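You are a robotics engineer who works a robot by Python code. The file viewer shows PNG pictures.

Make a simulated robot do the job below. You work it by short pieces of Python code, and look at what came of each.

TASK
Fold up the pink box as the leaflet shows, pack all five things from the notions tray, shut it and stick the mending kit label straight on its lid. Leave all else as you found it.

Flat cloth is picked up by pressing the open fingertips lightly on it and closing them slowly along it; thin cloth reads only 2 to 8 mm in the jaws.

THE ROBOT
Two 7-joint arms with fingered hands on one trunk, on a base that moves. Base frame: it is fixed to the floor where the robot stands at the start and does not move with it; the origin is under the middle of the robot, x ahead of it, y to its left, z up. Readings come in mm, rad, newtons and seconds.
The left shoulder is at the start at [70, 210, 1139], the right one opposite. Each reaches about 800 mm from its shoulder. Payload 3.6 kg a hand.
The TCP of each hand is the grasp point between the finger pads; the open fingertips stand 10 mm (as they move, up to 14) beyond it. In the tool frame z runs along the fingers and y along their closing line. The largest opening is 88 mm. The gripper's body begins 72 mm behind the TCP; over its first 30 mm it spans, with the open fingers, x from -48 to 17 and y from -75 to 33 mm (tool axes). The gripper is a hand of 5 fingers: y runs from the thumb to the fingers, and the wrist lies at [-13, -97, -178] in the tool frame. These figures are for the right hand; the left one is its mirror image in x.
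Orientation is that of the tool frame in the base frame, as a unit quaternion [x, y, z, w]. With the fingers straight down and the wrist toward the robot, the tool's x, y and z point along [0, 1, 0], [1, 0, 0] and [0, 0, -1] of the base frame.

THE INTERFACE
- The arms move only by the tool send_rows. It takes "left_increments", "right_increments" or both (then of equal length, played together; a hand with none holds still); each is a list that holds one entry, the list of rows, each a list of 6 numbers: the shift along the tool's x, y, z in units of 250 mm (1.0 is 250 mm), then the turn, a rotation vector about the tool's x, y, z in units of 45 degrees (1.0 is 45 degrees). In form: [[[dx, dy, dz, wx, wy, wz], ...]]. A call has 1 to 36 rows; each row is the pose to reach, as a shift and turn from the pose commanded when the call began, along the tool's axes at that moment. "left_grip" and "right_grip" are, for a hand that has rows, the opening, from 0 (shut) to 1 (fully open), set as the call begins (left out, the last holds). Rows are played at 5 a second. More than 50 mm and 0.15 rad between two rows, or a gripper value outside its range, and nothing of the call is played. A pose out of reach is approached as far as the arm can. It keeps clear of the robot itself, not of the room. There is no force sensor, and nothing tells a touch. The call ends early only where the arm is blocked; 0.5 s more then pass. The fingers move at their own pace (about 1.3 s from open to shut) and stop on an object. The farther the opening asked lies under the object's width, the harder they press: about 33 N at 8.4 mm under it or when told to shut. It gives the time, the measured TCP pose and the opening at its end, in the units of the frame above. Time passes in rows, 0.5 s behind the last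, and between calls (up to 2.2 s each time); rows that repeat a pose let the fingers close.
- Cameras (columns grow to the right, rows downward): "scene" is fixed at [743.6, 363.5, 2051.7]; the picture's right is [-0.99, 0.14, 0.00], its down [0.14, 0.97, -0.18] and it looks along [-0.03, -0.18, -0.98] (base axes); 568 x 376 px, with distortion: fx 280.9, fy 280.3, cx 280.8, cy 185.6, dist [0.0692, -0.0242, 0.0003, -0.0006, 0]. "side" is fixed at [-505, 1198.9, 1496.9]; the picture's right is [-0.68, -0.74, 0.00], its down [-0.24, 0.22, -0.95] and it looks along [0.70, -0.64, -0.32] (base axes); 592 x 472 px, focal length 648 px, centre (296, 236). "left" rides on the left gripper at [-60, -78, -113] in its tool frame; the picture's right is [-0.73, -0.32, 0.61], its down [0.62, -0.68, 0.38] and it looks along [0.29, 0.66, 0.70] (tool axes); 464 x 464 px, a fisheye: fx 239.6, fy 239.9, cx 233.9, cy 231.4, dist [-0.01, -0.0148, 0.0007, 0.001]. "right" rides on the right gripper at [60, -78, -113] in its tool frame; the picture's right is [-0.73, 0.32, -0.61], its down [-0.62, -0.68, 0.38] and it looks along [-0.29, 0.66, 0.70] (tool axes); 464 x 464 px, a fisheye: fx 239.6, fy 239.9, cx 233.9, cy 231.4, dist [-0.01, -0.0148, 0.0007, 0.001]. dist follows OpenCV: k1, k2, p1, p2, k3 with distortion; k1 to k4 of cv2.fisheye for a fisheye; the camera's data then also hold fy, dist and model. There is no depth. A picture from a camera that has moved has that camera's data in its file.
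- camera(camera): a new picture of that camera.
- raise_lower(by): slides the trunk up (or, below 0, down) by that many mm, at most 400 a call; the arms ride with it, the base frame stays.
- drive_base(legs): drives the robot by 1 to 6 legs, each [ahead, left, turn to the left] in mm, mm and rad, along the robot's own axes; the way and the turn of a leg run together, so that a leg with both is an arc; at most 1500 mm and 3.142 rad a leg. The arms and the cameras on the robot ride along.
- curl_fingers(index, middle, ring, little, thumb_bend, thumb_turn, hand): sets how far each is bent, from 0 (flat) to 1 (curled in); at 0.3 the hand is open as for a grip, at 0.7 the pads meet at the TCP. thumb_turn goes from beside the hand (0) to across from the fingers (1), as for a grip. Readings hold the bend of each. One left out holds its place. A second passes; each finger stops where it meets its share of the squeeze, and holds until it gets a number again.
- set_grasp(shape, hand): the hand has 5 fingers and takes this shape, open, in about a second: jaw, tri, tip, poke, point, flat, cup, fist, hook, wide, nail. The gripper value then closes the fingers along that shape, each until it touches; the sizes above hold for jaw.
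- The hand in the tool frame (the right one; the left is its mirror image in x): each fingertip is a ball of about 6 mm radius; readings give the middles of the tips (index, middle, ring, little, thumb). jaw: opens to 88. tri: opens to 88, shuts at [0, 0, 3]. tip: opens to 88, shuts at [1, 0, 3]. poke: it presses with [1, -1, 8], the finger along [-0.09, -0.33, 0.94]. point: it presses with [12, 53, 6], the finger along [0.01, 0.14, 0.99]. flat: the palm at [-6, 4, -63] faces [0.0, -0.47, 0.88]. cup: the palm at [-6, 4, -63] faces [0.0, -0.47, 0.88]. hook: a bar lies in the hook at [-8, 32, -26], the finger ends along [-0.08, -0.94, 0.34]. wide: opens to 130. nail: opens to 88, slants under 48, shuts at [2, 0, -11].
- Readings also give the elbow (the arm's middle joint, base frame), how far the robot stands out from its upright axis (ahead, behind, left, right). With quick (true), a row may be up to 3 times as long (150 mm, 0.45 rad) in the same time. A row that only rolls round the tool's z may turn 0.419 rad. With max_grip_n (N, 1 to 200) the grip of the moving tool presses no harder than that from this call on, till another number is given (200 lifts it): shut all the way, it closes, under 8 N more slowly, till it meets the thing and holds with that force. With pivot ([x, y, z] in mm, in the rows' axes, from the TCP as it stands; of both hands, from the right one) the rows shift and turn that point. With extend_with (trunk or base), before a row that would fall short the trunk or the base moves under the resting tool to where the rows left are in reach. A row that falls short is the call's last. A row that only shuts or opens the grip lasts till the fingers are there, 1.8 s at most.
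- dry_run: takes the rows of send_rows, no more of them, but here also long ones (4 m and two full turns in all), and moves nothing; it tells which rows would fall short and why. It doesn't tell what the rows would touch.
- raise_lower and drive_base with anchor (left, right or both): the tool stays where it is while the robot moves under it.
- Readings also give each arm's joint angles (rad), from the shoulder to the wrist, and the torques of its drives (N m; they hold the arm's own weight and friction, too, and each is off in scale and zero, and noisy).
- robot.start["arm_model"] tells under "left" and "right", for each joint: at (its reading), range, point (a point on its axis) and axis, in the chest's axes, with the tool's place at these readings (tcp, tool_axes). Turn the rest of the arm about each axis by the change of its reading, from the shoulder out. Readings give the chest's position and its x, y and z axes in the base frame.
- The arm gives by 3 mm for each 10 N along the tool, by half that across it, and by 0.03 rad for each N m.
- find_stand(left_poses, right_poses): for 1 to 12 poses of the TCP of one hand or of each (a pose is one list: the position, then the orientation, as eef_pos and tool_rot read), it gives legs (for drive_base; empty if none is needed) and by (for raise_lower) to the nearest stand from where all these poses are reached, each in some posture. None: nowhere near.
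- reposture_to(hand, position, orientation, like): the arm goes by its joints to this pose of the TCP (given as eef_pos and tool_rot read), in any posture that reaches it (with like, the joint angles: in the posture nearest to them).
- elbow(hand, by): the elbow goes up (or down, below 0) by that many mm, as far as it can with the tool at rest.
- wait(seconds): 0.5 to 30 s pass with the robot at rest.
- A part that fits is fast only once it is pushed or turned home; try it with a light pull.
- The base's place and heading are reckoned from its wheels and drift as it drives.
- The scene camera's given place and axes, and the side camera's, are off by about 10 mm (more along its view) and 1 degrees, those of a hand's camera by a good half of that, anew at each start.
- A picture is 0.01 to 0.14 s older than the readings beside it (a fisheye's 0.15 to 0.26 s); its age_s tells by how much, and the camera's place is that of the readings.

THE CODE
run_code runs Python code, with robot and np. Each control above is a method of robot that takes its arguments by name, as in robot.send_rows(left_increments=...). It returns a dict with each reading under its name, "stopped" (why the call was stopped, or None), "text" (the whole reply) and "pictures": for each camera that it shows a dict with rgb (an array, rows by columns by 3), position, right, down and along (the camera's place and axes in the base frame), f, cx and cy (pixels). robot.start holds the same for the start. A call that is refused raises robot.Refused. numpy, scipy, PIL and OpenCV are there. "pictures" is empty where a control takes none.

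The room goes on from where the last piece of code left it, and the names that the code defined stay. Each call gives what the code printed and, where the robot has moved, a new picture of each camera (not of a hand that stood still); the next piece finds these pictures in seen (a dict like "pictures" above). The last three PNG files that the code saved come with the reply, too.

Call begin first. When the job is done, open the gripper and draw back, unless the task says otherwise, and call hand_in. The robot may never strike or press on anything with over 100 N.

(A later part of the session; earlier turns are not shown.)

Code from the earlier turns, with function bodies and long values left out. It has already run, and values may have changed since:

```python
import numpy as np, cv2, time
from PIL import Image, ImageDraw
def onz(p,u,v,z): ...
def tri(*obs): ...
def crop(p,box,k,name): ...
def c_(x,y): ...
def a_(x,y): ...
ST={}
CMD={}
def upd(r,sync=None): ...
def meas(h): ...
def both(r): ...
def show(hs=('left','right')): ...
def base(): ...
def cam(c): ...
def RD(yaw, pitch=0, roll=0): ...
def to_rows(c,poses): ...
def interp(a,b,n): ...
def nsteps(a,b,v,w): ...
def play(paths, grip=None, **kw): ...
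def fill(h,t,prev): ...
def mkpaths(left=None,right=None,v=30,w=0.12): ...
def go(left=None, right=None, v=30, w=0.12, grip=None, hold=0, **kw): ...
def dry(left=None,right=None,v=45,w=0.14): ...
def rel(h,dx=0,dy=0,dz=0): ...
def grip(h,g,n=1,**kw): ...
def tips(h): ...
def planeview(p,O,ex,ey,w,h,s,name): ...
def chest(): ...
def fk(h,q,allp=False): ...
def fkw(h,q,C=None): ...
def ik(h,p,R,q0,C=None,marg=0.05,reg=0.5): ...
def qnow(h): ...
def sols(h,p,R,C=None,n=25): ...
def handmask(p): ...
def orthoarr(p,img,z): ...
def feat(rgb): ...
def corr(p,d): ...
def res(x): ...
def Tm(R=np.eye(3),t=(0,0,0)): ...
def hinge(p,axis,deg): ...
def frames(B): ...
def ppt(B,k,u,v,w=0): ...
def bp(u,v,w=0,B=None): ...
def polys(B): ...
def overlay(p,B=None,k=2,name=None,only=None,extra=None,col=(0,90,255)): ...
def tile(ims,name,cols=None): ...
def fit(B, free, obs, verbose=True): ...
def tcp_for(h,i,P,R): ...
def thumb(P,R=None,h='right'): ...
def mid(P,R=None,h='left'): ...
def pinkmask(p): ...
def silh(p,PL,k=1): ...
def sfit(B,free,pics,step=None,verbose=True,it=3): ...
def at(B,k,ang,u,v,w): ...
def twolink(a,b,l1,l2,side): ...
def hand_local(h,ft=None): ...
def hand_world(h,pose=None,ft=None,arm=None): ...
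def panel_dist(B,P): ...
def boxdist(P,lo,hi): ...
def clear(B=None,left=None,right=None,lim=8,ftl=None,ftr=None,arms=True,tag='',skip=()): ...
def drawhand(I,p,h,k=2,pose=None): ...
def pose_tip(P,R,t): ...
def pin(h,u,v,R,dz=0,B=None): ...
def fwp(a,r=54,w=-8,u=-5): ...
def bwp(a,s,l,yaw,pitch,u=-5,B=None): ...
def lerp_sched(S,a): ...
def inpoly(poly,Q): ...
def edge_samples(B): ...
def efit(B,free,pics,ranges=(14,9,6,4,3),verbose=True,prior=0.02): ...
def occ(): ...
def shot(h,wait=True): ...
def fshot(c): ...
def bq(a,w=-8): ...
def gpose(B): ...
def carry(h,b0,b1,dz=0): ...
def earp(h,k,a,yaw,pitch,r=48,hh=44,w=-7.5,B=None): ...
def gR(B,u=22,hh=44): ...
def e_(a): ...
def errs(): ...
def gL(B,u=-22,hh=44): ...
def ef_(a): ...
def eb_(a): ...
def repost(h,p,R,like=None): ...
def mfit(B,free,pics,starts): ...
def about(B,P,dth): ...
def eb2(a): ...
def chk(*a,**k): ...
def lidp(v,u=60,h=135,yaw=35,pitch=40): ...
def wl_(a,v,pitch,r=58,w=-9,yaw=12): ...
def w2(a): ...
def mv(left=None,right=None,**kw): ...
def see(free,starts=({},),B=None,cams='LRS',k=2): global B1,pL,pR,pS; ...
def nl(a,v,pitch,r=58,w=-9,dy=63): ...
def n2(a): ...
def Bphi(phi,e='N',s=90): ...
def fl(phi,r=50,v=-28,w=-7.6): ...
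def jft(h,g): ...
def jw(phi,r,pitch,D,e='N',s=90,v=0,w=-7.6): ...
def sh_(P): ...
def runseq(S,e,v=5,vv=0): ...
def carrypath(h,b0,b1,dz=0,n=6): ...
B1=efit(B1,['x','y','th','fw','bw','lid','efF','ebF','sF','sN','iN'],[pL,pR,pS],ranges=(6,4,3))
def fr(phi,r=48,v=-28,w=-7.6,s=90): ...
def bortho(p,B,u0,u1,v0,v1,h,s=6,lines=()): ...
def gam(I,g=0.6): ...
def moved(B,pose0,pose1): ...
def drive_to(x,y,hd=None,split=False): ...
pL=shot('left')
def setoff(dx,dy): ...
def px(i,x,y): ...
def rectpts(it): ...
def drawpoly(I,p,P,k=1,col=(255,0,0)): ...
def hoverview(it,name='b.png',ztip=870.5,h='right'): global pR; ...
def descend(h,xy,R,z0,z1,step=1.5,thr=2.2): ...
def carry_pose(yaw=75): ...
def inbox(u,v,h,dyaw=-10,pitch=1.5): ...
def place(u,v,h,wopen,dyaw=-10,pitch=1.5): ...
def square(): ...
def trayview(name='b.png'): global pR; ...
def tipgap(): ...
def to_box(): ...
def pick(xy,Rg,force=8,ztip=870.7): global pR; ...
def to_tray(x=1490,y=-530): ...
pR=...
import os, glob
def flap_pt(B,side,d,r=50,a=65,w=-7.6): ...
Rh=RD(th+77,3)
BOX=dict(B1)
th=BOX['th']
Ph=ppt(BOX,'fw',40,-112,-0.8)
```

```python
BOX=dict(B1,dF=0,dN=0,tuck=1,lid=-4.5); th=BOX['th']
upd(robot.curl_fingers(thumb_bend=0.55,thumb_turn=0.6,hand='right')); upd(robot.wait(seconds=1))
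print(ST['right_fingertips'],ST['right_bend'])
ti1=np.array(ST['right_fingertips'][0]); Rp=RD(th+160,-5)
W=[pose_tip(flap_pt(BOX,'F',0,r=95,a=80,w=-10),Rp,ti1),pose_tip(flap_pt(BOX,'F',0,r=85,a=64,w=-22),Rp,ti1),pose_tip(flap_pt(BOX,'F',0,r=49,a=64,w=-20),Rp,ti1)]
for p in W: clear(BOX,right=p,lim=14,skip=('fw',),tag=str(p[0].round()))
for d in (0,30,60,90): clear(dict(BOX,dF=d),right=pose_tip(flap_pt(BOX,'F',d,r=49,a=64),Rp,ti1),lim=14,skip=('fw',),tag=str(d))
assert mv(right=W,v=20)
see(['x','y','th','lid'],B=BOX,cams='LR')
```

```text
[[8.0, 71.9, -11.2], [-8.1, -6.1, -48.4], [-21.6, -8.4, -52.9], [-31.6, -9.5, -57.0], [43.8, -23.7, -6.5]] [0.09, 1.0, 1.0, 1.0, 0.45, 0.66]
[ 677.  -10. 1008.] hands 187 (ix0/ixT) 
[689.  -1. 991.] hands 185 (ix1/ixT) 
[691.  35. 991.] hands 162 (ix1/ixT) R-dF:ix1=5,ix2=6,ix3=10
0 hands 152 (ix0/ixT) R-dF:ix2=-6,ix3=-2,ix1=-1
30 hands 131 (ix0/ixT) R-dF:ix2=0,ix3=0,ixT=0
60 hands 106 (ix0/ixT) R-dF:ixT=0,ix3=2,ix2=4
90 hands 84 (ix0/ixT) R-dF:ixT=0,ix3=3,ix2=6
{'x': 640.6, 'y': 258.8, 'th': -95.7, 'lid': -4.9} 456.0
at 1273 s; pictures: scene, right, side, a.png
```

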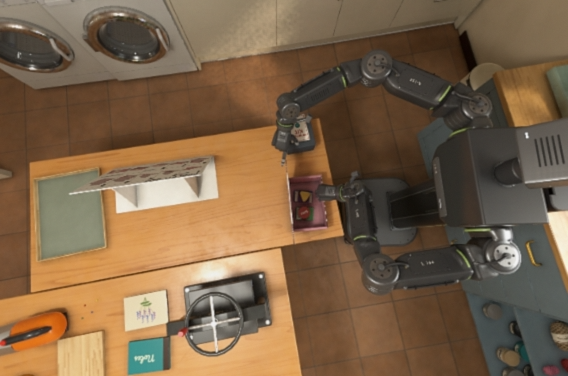

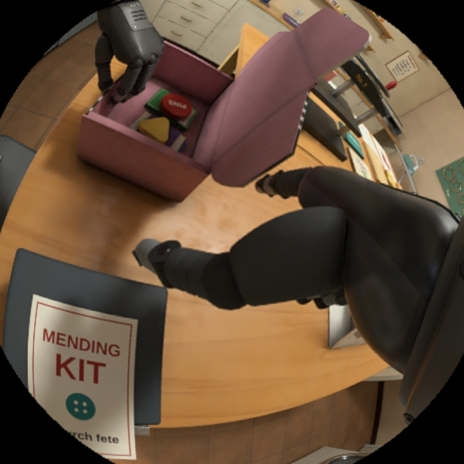

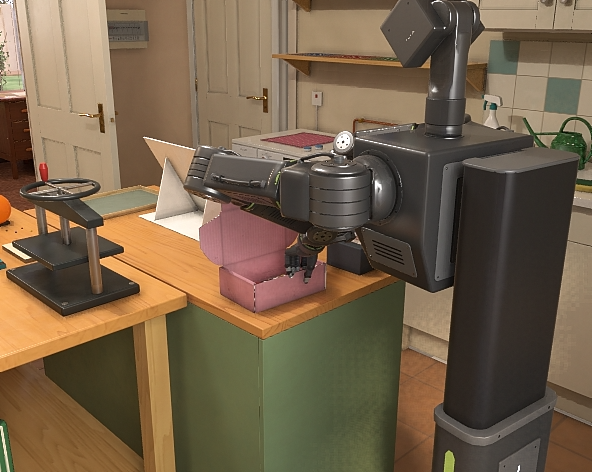

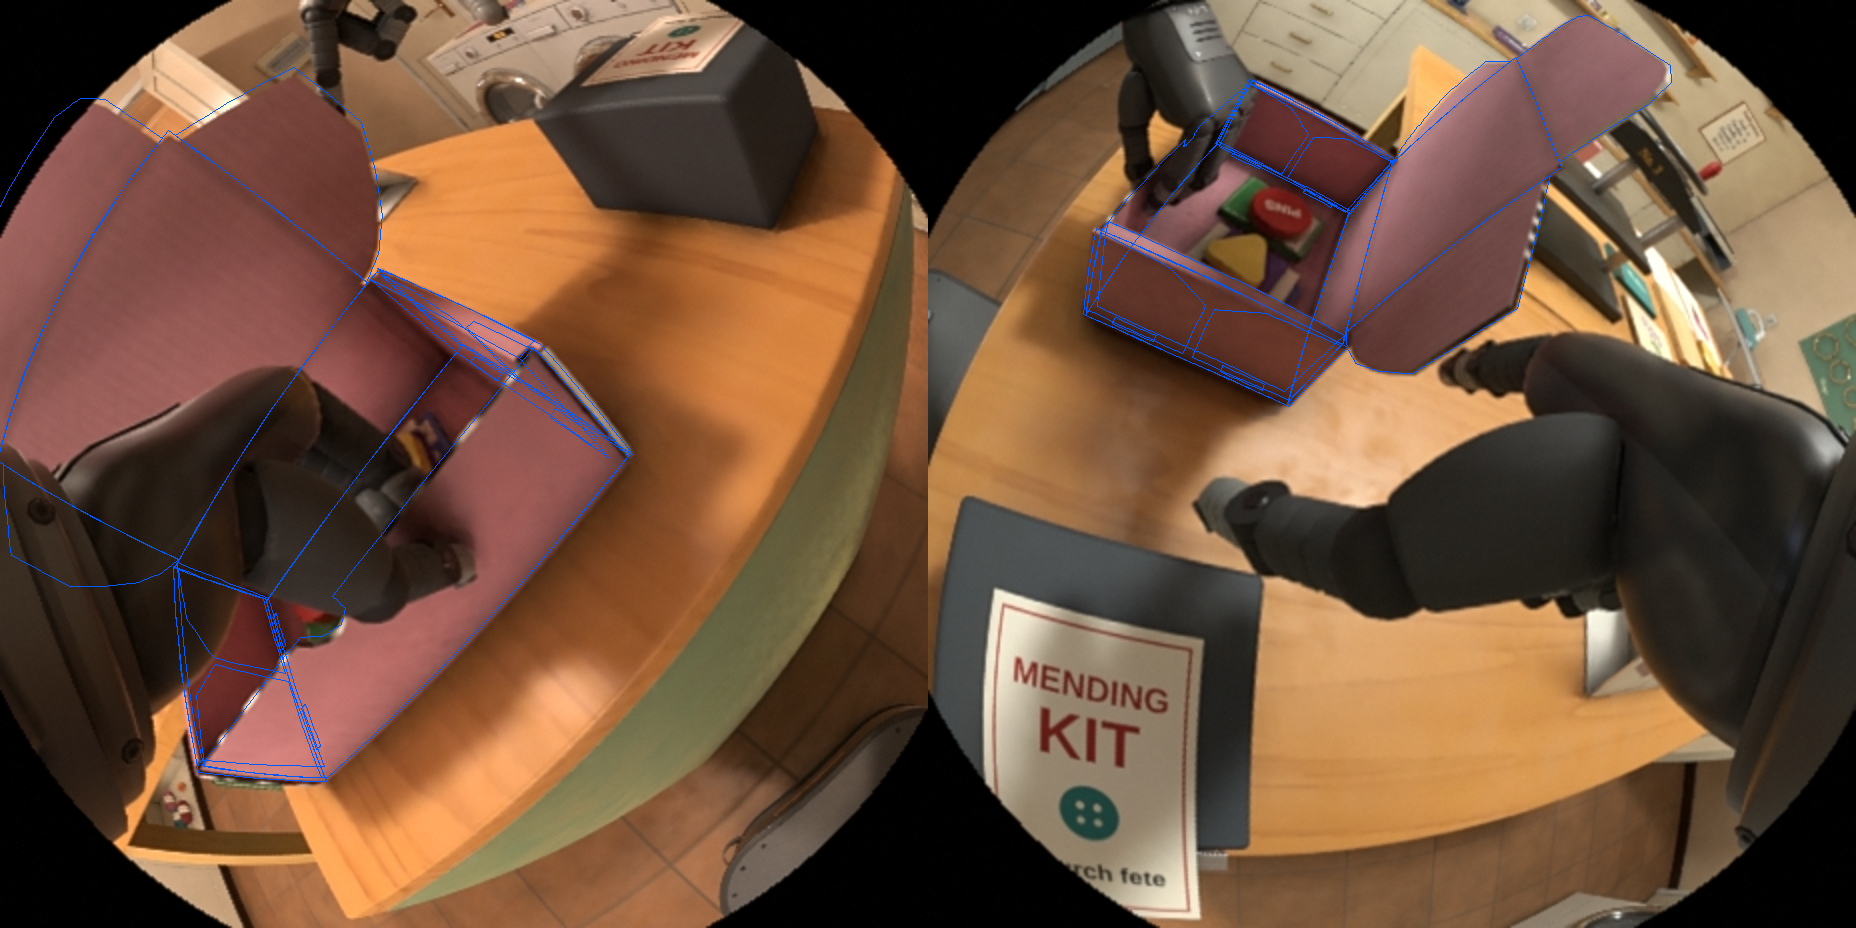

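```python
BOX=dict(B1,x=639.8,y=258.4)
def fpath(side,L,R,t,r=49,a=64):
    return [pose_tip(flap_pt(dict(BOX,lid=l),side,d,r=r,a=a),R,t) for d,l in L]
assert mv(right=fpath('F',[(-5,-4.5),(5,-1),(15,1),(30,2),(45,2)],Rp,ti1),v=5,hold=1)
show()
see(['x','y','th','lid','dF'],[dict(dF=45,lid=2),dict(dF=35,lid=8),dict(dF=25,lid=14)],B=BOX,cams='LR')
```

```text
left pos [567.2 226.  907.1] err [-1.5 -0.7  2.6] rot err deg [-0.2 -0.   0.2] w 0.0 q [1.55, 0.24, -2.08, 1.9, 0.6, -1.17, 1.85] elb [519.5, 528.6, 1217.9]
right pos [637.6  48.3 989.9] err [ 1.5 -1.4 -0.9] rot err deg [-0.2 -0.  -0.3] w 93.5 q [1.63, 0.81, -1.87, 1.42, 2.09, -0.92, -0.88] elb [340.8, -122.7, 1242.1]
{'x': 639.2, 'y': 260.1, 'th': -95.2, 'lid': 11.8, 'dF': 27.5} 450.0
at 1277 s; pictures: scene, right, side, a.png
```

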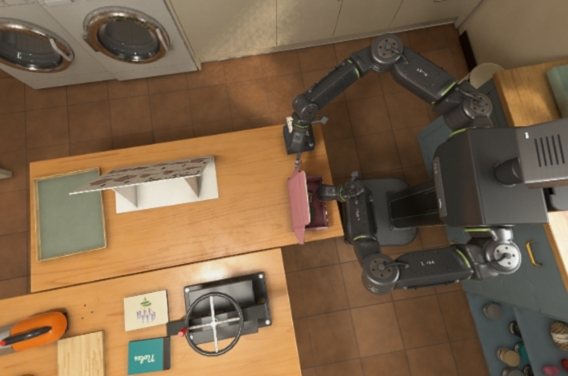

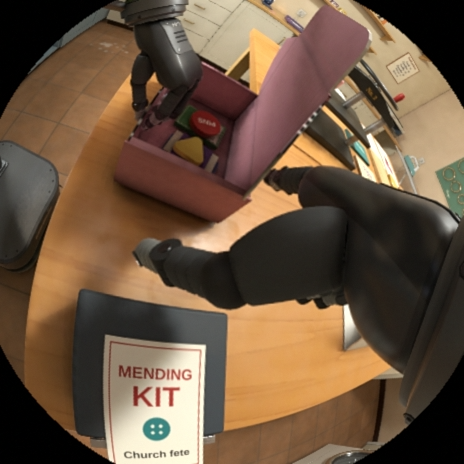

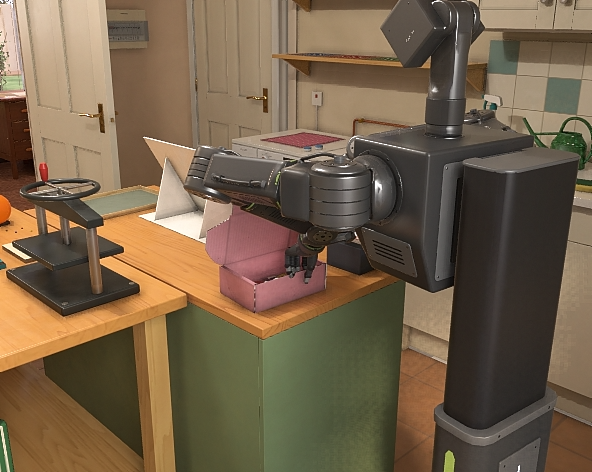

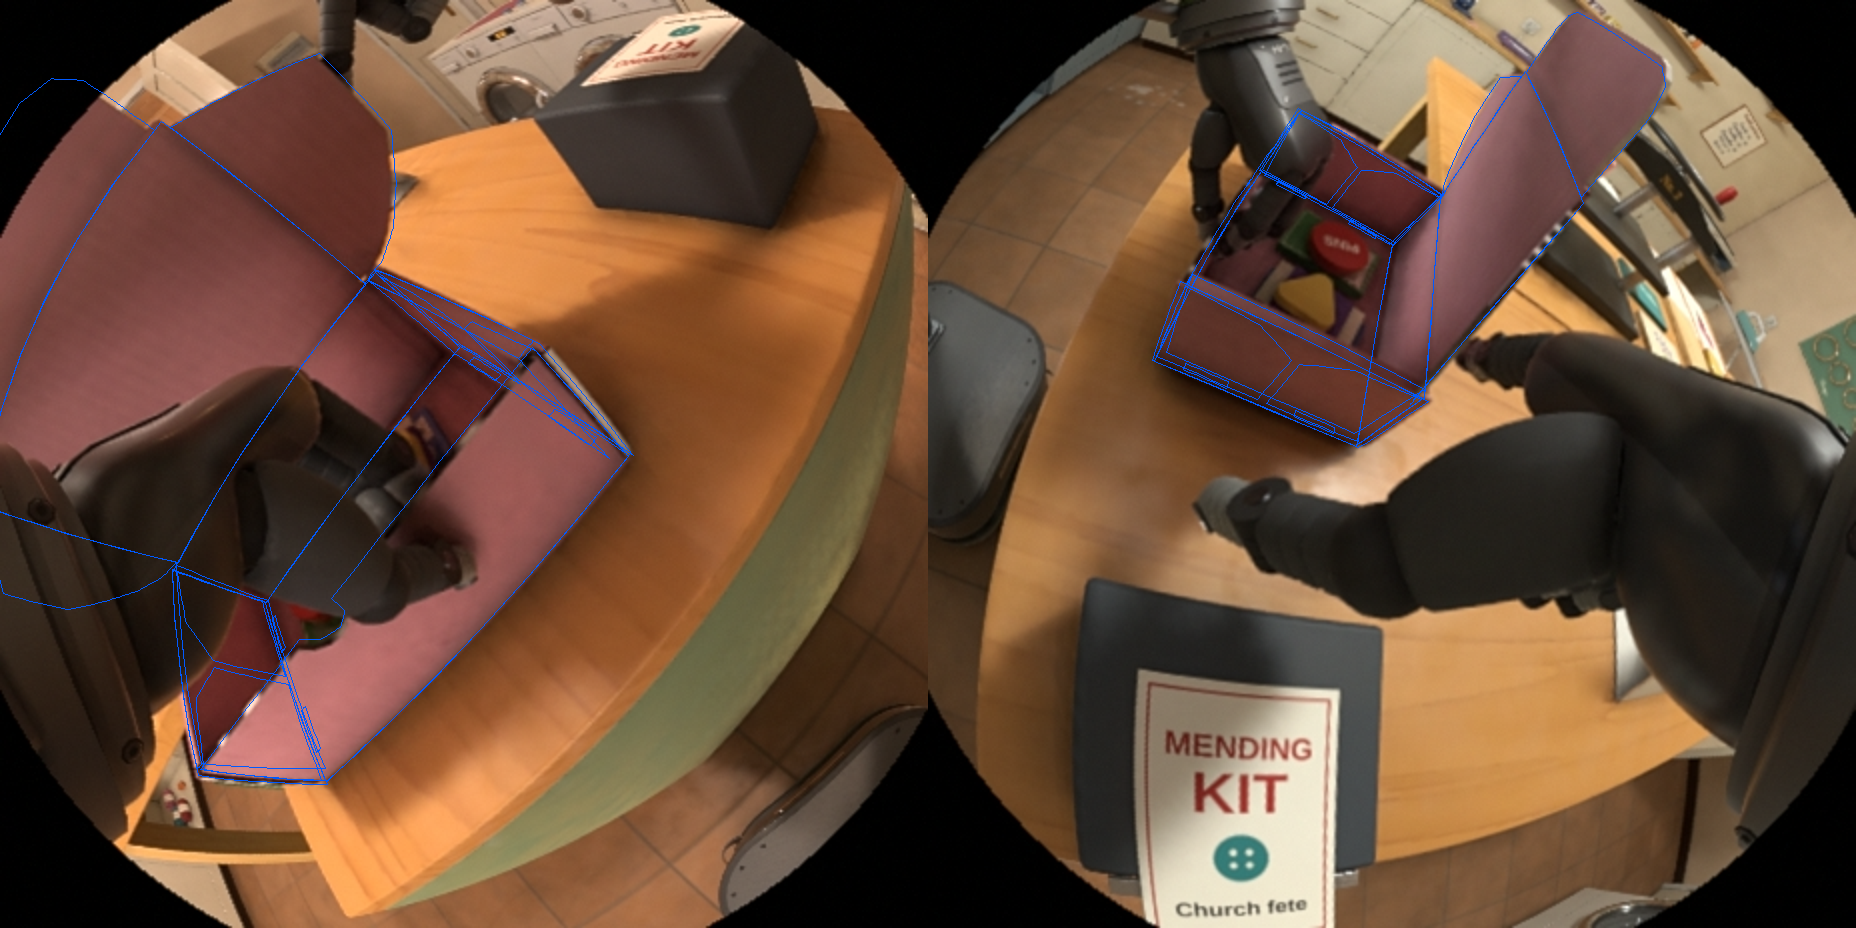

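```python
assert mv(right=fpath('F',[(55,3),(65,3),(78,2)],Rp,ti1),v=4,hold=1)
show()
see(['x','y','th','lid','dF'],[dict(dF=75,lid=2),dict(dF=70,lid=8),dict(dF=60,lid=14)],B=BOX,cams='LR')
```

```text
left pos [567.5 226.5 907. ] err [-1.2 -0.2  2.5] rot err deg [-0.  -0.   0.2] w 0.0 q [1.54, 0.24, -2.09, 1.89, 0.59, -1.16, 1.85] elb [521.6, 531.1, 1217.8]
right pos [621.   70.4 988.5] err [-0.3 -3.3 -1.4] rot err deg [-0.1  0.2 -0.2] w 94.3 q [1.66, 0.82, -1.91, 1.53, 2.04, -0.86, -0.78] elb [338.5, -125.8, 1249.7]
{'x': 638.8, 'y': 262.0, 'th': -94.7, 'lid': 11.8, 'dF': 65.4} 405.0
at 1279 s; pictures: scene, right, side, a.png
```

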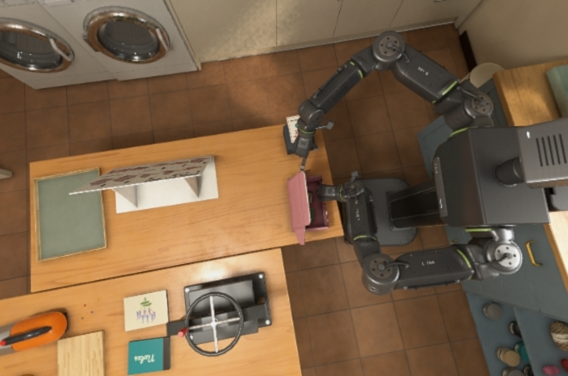

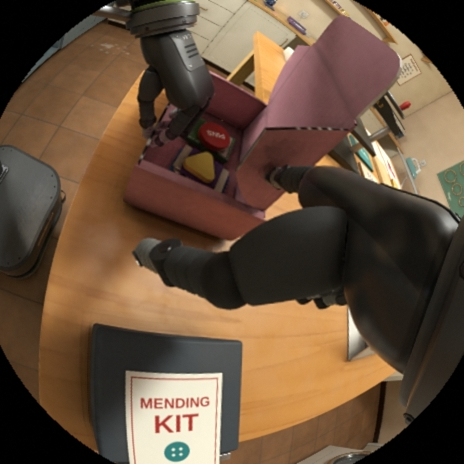

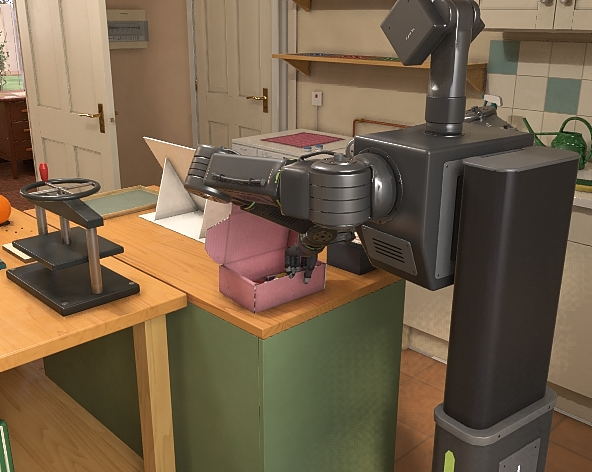

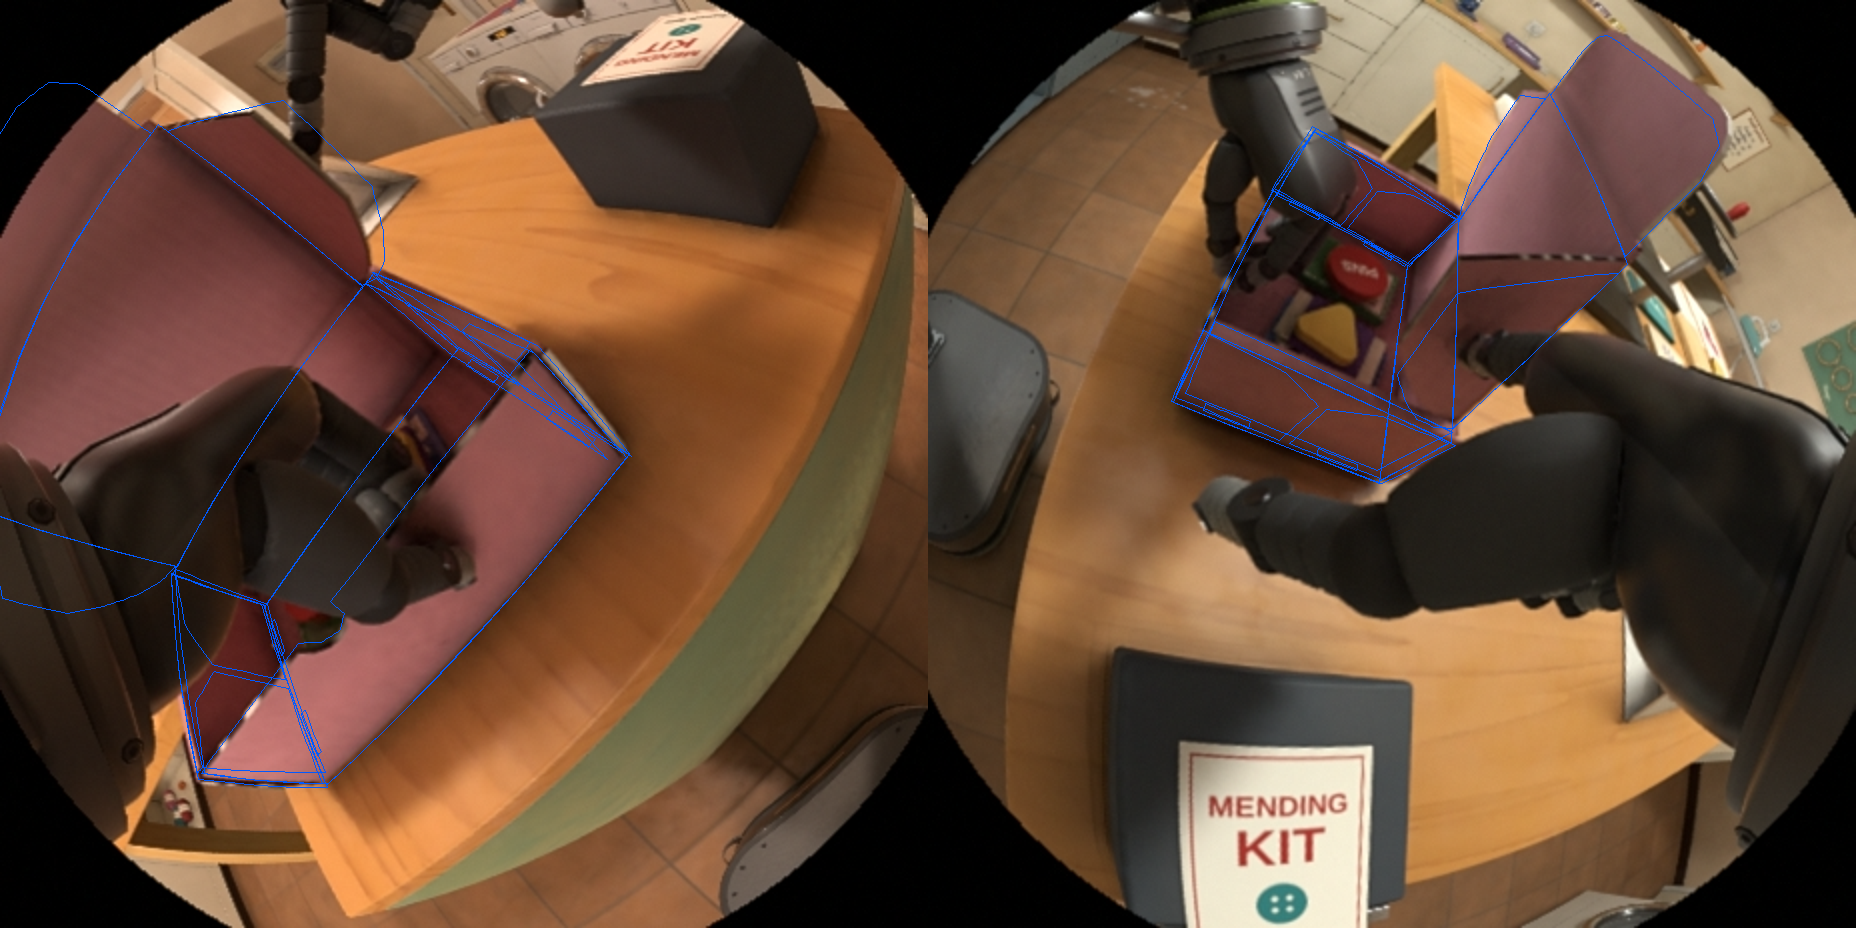

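```python
for cams in ([pL],[pR],[pL,pR]):
    b=mfit(dict(B1),['x','y','th','lid','dF','tuck'],cams,[dict(dF=d,lid=l) for d in (72,78,84) for l in (8,12)])
tile([overlay(pL,b,2),overlay(pR,b,2)],'a.png')
T=np.linalg.inv(frames(b)['dF']); print(T@np.r_[tips('right')[0],1])
```

```text
{'x': 639.2, 'y': 261.7, 'th': -94.6, 'lid': 4.4, 'dF': 72.6, 'tuck': -38.6} 207.0
{'x': 638.9, 'y': 262.6, 'th': -94.8, 'lid': 12.2, 'dF': 83.0, 'tuck': -2.3} 220.0
{'x': 638.8, 'y': 262.2, 'th': -94.8, 'lid': 12.0, 'dF': 75.4, 'tuck': -0.9} 404.0
[131.1 212.8  -9.1   1. ]
at 1279 s; pictures: a.png
```

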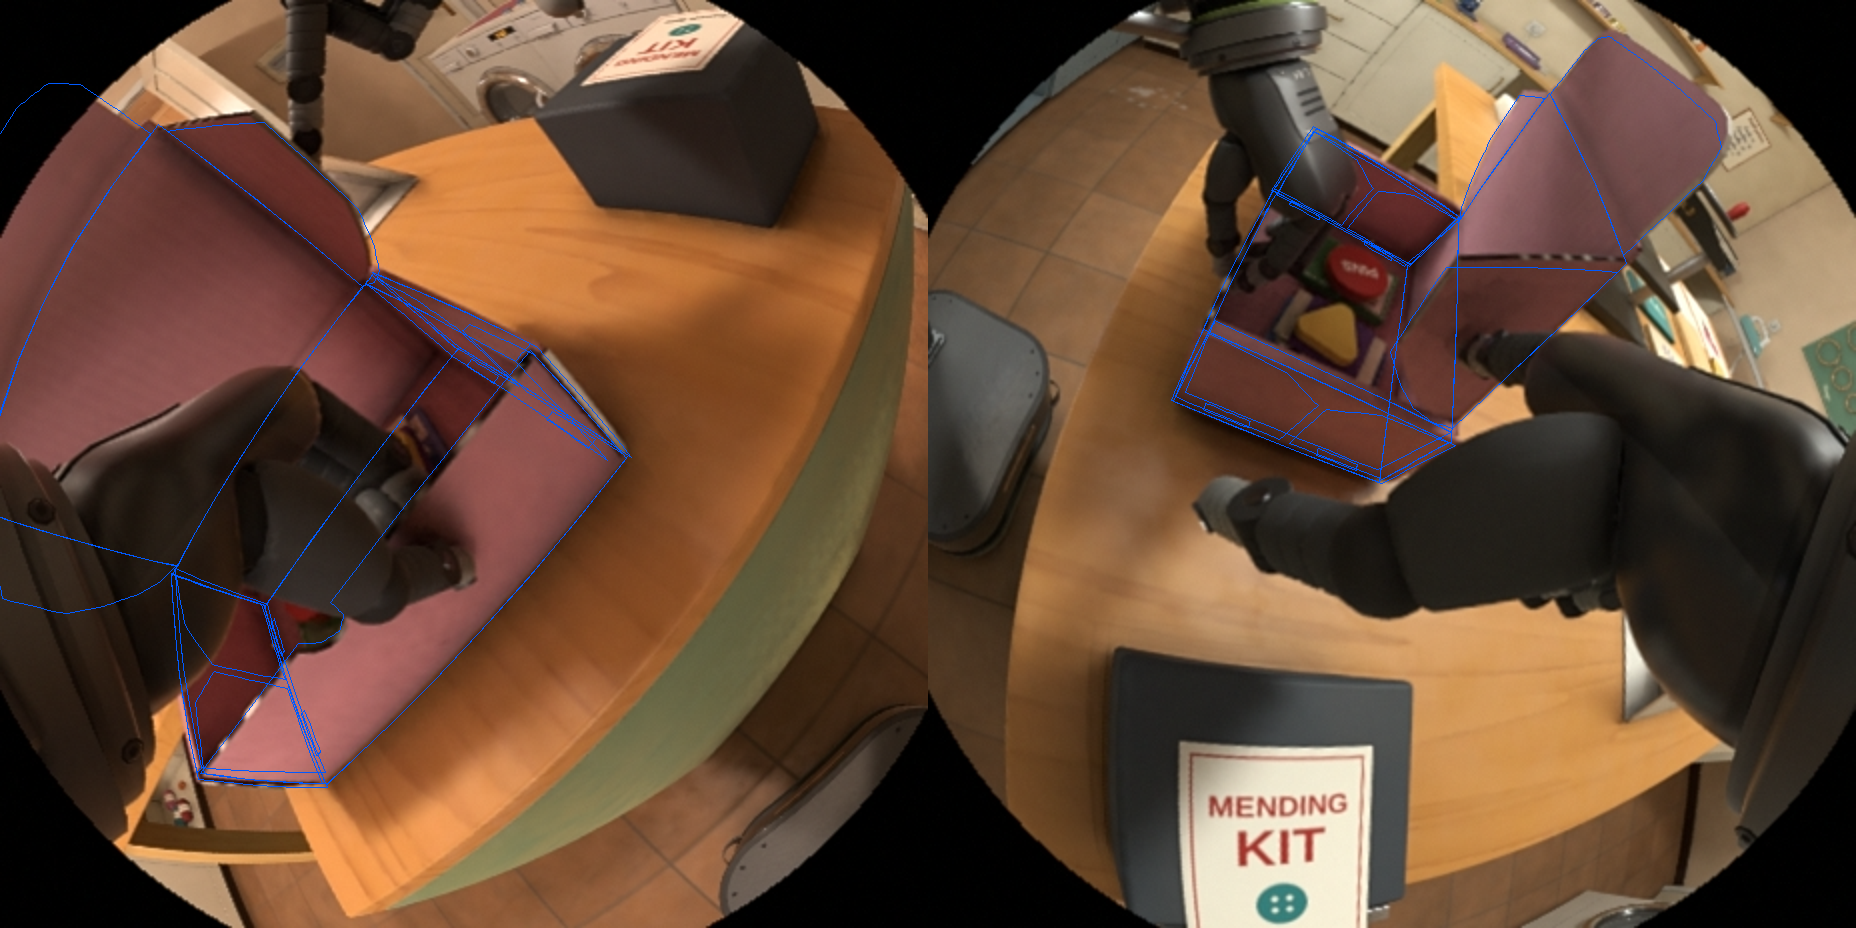

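```python
BOX=dict(b); th=BOX['th']
def ax(B=None):
    T=frames(B or BOX)['base']; return T[:3,0],T[:3,1],T[:3,2]
U,V,H=ax()
p0=CMD['right'][0].copy()
assert mv(right=[p0-U*9+V*1],v=3,hold=2)
see(['x','y','th','lid','dF'],[dict(dF=d,lid=l) for d in (85,92) for l in (8,12)],B=BOX,cams='LR'); os.replace('a.png','b.png')
assert mv(right=[p0+U*10,p0+U*45-V*5],v=6,hold=1)
see(['x','y','th','lid','dF'],[dict(dF=d,lid=l) for d in (55,62) for l in (0,6)],B=BOX,cams='LR')
Image.open('b.png').save('b.png')
```

```text
{'x': 640.6, 'y': 260.6, 'th': -94.8, 'lid': 7.5, 'dF': 92.6} 410.0
{'x': 639.4, 'y': 260.2, 'th': -95.2, 'lid': 2.7, 'dF': 61.8} 492.0
at 1284 s; pictures: scene, right, side, a.png, b.png
```

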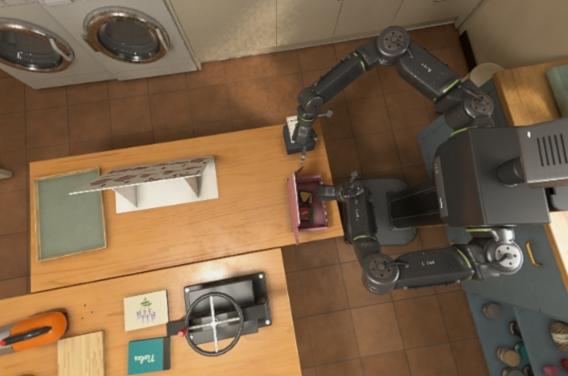

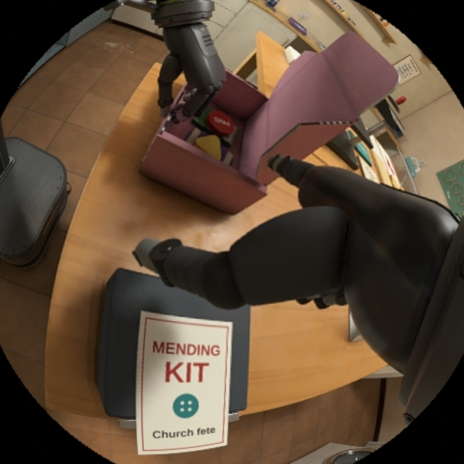

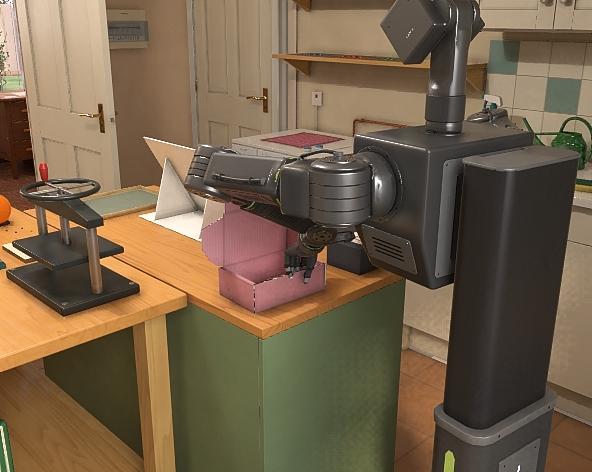

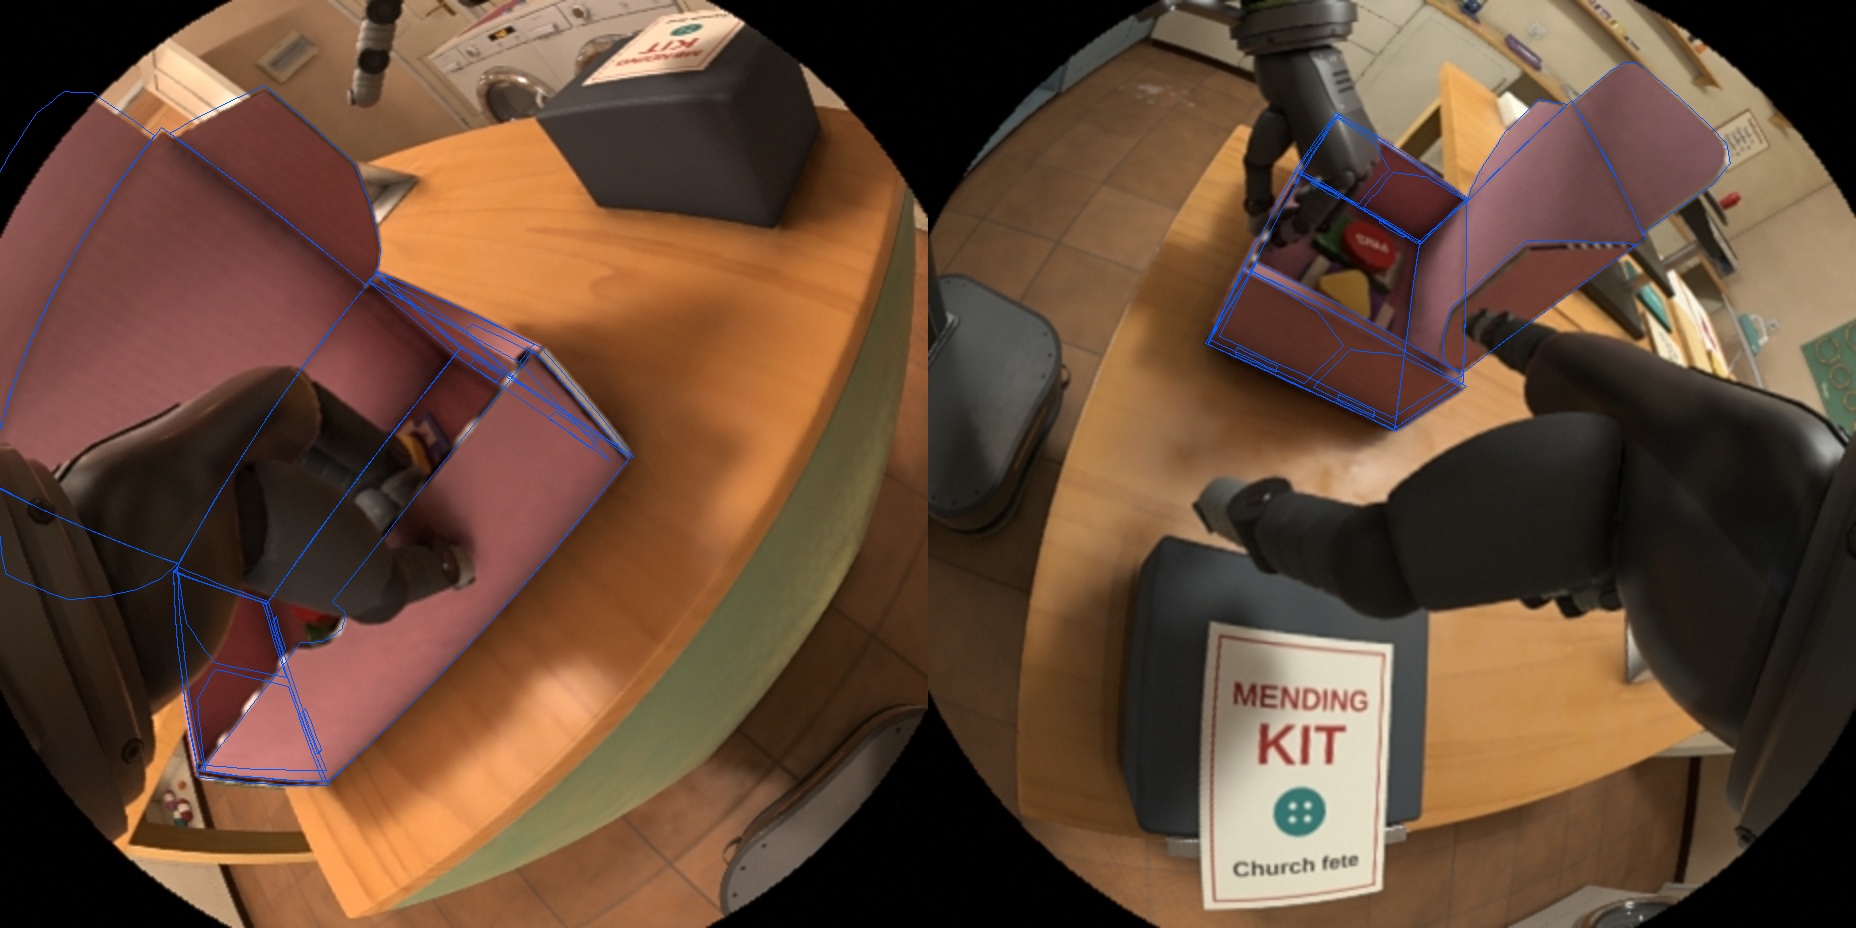

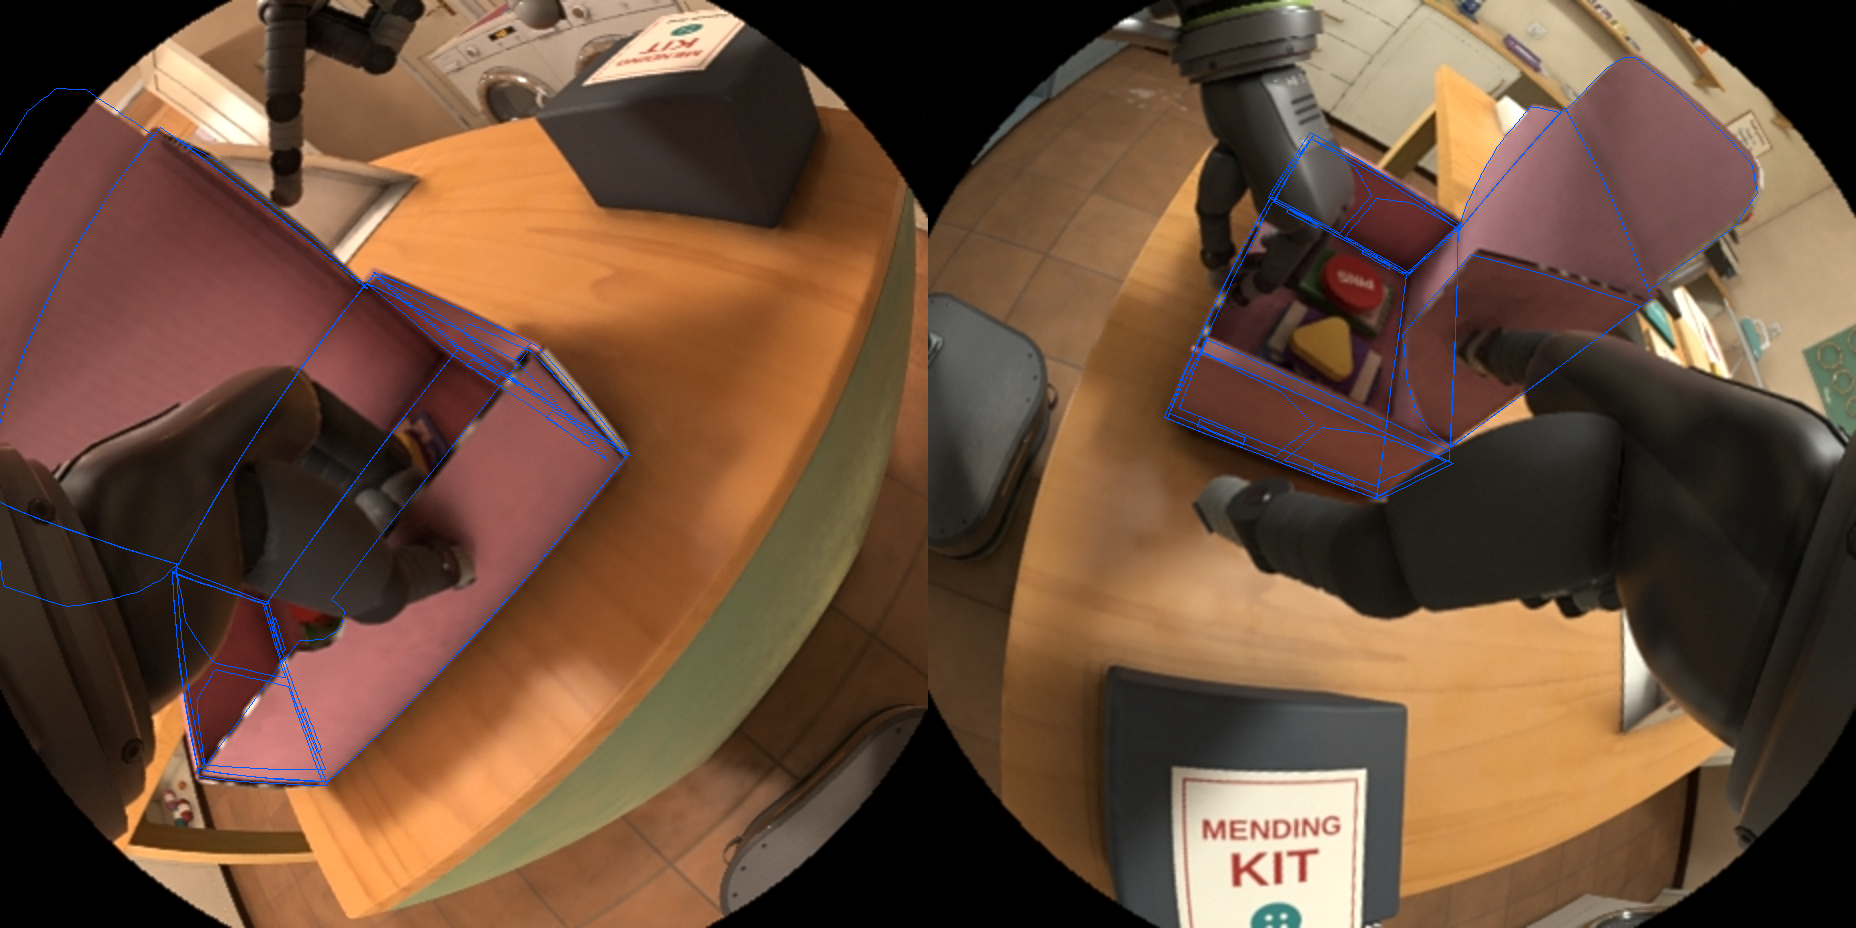

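```python
BOX=dict(B1); th=BOX['th']; U,V,H=ax()
assert mv(left=[rel('left',dz=2.5)],v=3,hold=1)
grip('left',0.36,n=5)
assert mv(left=[rel('left',dz=60)],v=12)
wl=[(bp(-60,-110,170),RD(th+60,3)),(bp(-230,-70,200),RD(th+35,0))]
wr=[(bp(230,-70,200),RD(th+140,0))]
for p in wl: clear(BOX,left=p,lim=20)
assert mv(left=wl,right=wr,v=30)
upd(robot.set_grasp(shape='jaw',hand='right'))
go(left=[CMD['left']],max_grip_n=200)
upd(robot.set_grasp(shape='flat',hand='left'))
upd(robot.curl_fingers(index=0.1,middle=1,ring=1,little=1,thumb_bend=0.55,thumb_turn=0.6,hand='left'))
upd(robot.wait(seconds=1))
see(['x','y','th','lid','dF'],B=BOX,cams='LR')
print(ST['left_fingertips'])
```

```text
hands 199 (ix2/ixT) R-dF:ixT=15
 hands 346 (ix2/ixT) R-dF:ixT=15
{'x': 639.2, 'y': 261.4, 'th': -95.5, 'lid': 2.2, 'dF': 52.5} 622.0
[[-7.6, 71.6, -11.0], [7.8, -14.8, -36.3], [20.3, -17.0, -42.1], [33.2, -17.6, -47.8], [-44.6, -23.6, -6.7]]
at 1298 s; pictures: scene, right, left, side, a.png
```

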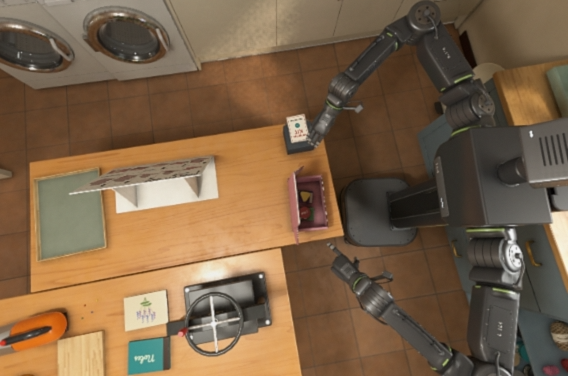

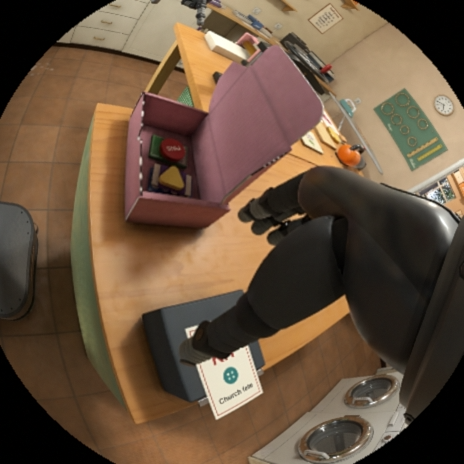

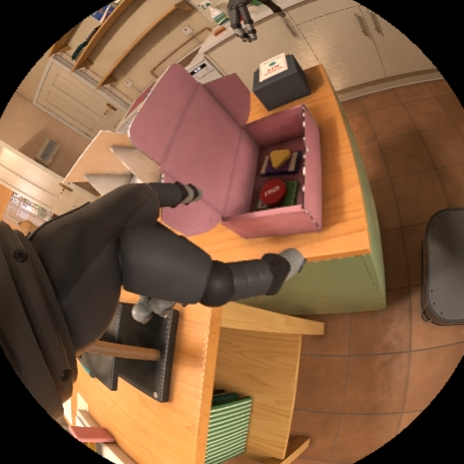

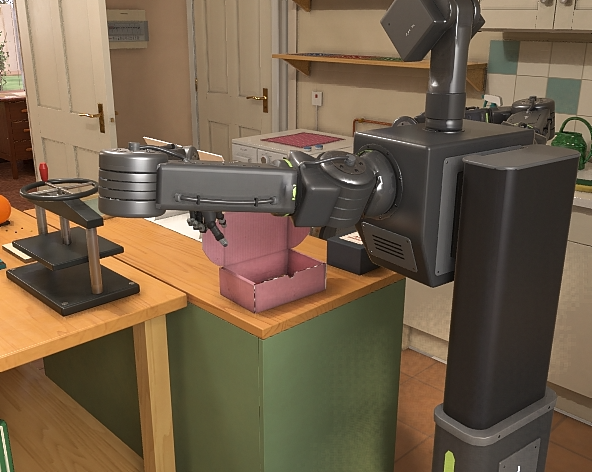

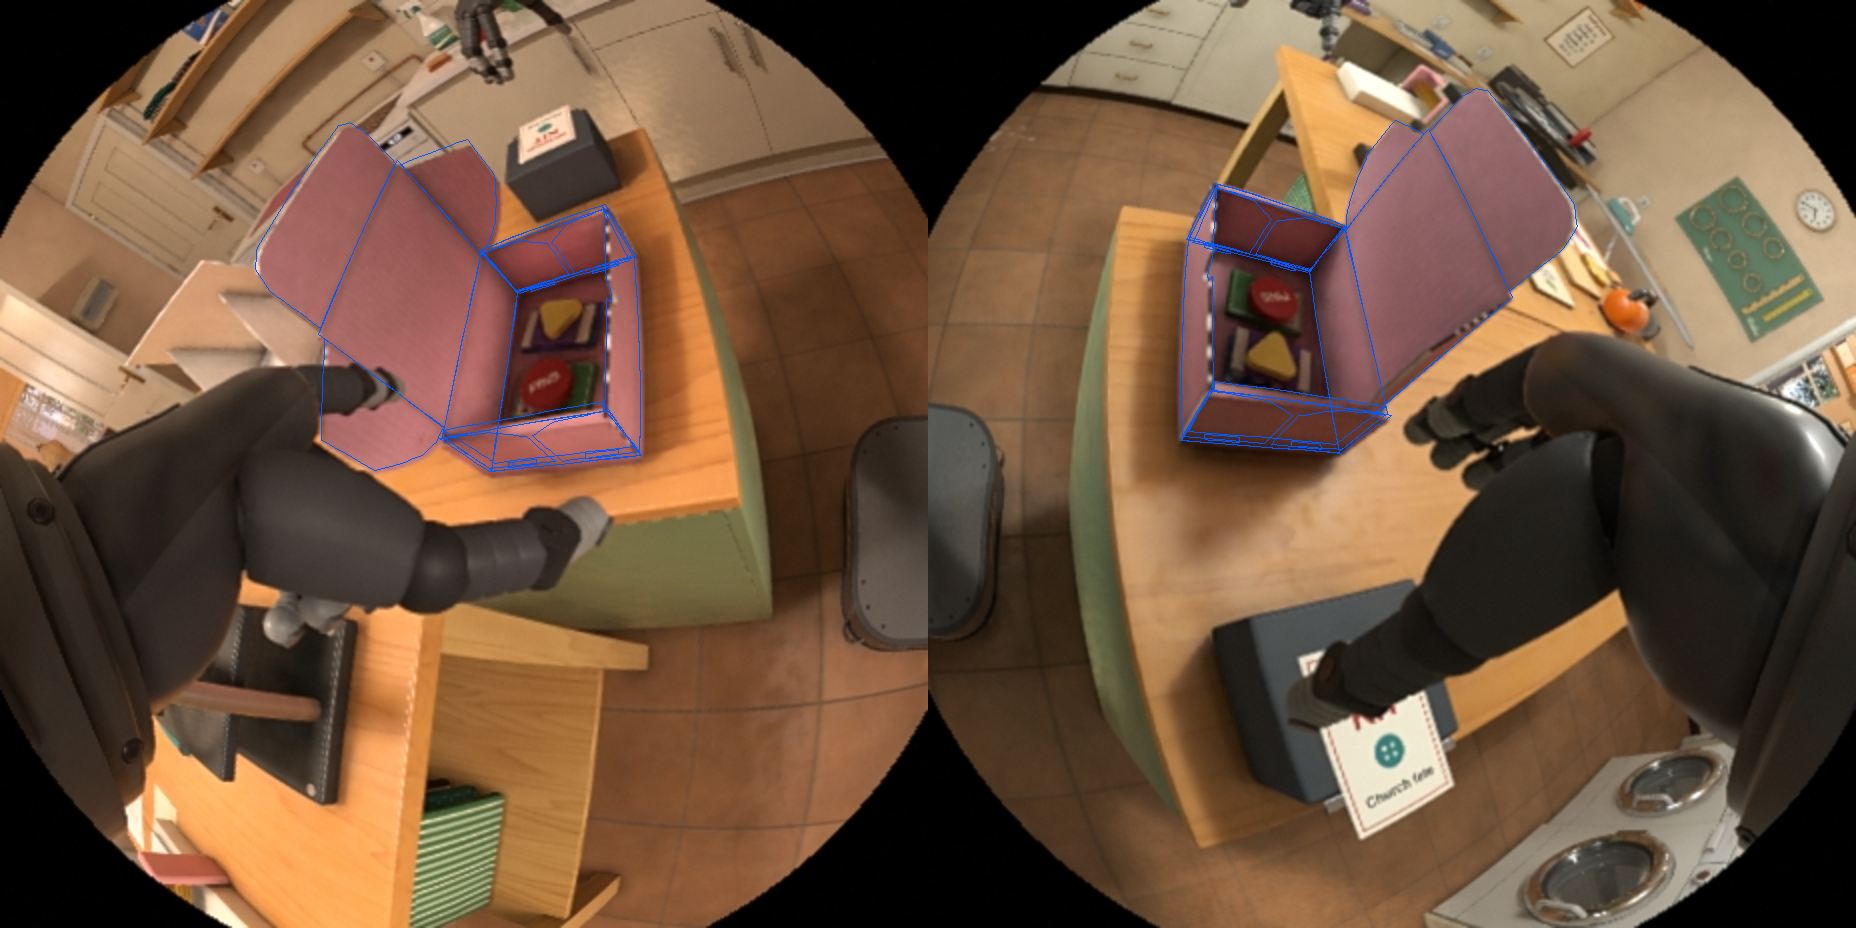

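```python
BOX=dict(B1,dF=57); th=BOX['th']; U,V,H=ax()
Ph=ppt(BOX,'fw',-38,-112,-0.8); Rh=RD(th+100,3)
wr=[(bp(80,-120,190),RD(th+115,3)),(Ph+[0,0,70],Rh)]
for p in wr+[(Ph,Rh)]: clear(BOX,right=p,ftr=jft('right',0.36),lim=15)
assert mv(right=wr,v=30,grip={'right':0.36})
assert mv(right=[(Ph+[0,0,35],Rh)],v=15,hold=1)
print(sh_(tips('right')).round(1))
assert mv(right=[(Ph,Rh)],v=10,hold=1)
grip('right',0,n=9,max_grip_n=25)
assert mv(right=[(Ph-[0,0,2.5],Rh)],v=3,hold=1)
show(['right'])
see(['x','y','th','lid'],B=BOX,cams='LR')
```

```text
hands 220 (ixT/ix2) 
 hands 107 (ixT/ix0) 
 hands 126 (thT/cam) R-fw:ixT=14
[[-47.6 -46.9  75.9]
 [-33.7 -44.5  76. ]
 [-20.  -42.4  78.3]
 [ -7.3 -38.2  89.3]
 [-34.4 -90.5  74.5]]
right pos [575.5 305.3 904.9] err [ 0.4 -0.4  0.4] rot err deg [0.3 0.  0.1] w 0.2 q [1.48, 0.23, -2.05, 1.86, 0.55, -1.17, 1.8] elb [436.4, 22.5, 1210.4]
{'x': 636.1, 'y': 264.4, 'th': -96.4, 'lid': 1.8} 404.0
at 1308 s; pictures: scene, right, side, a.png
```

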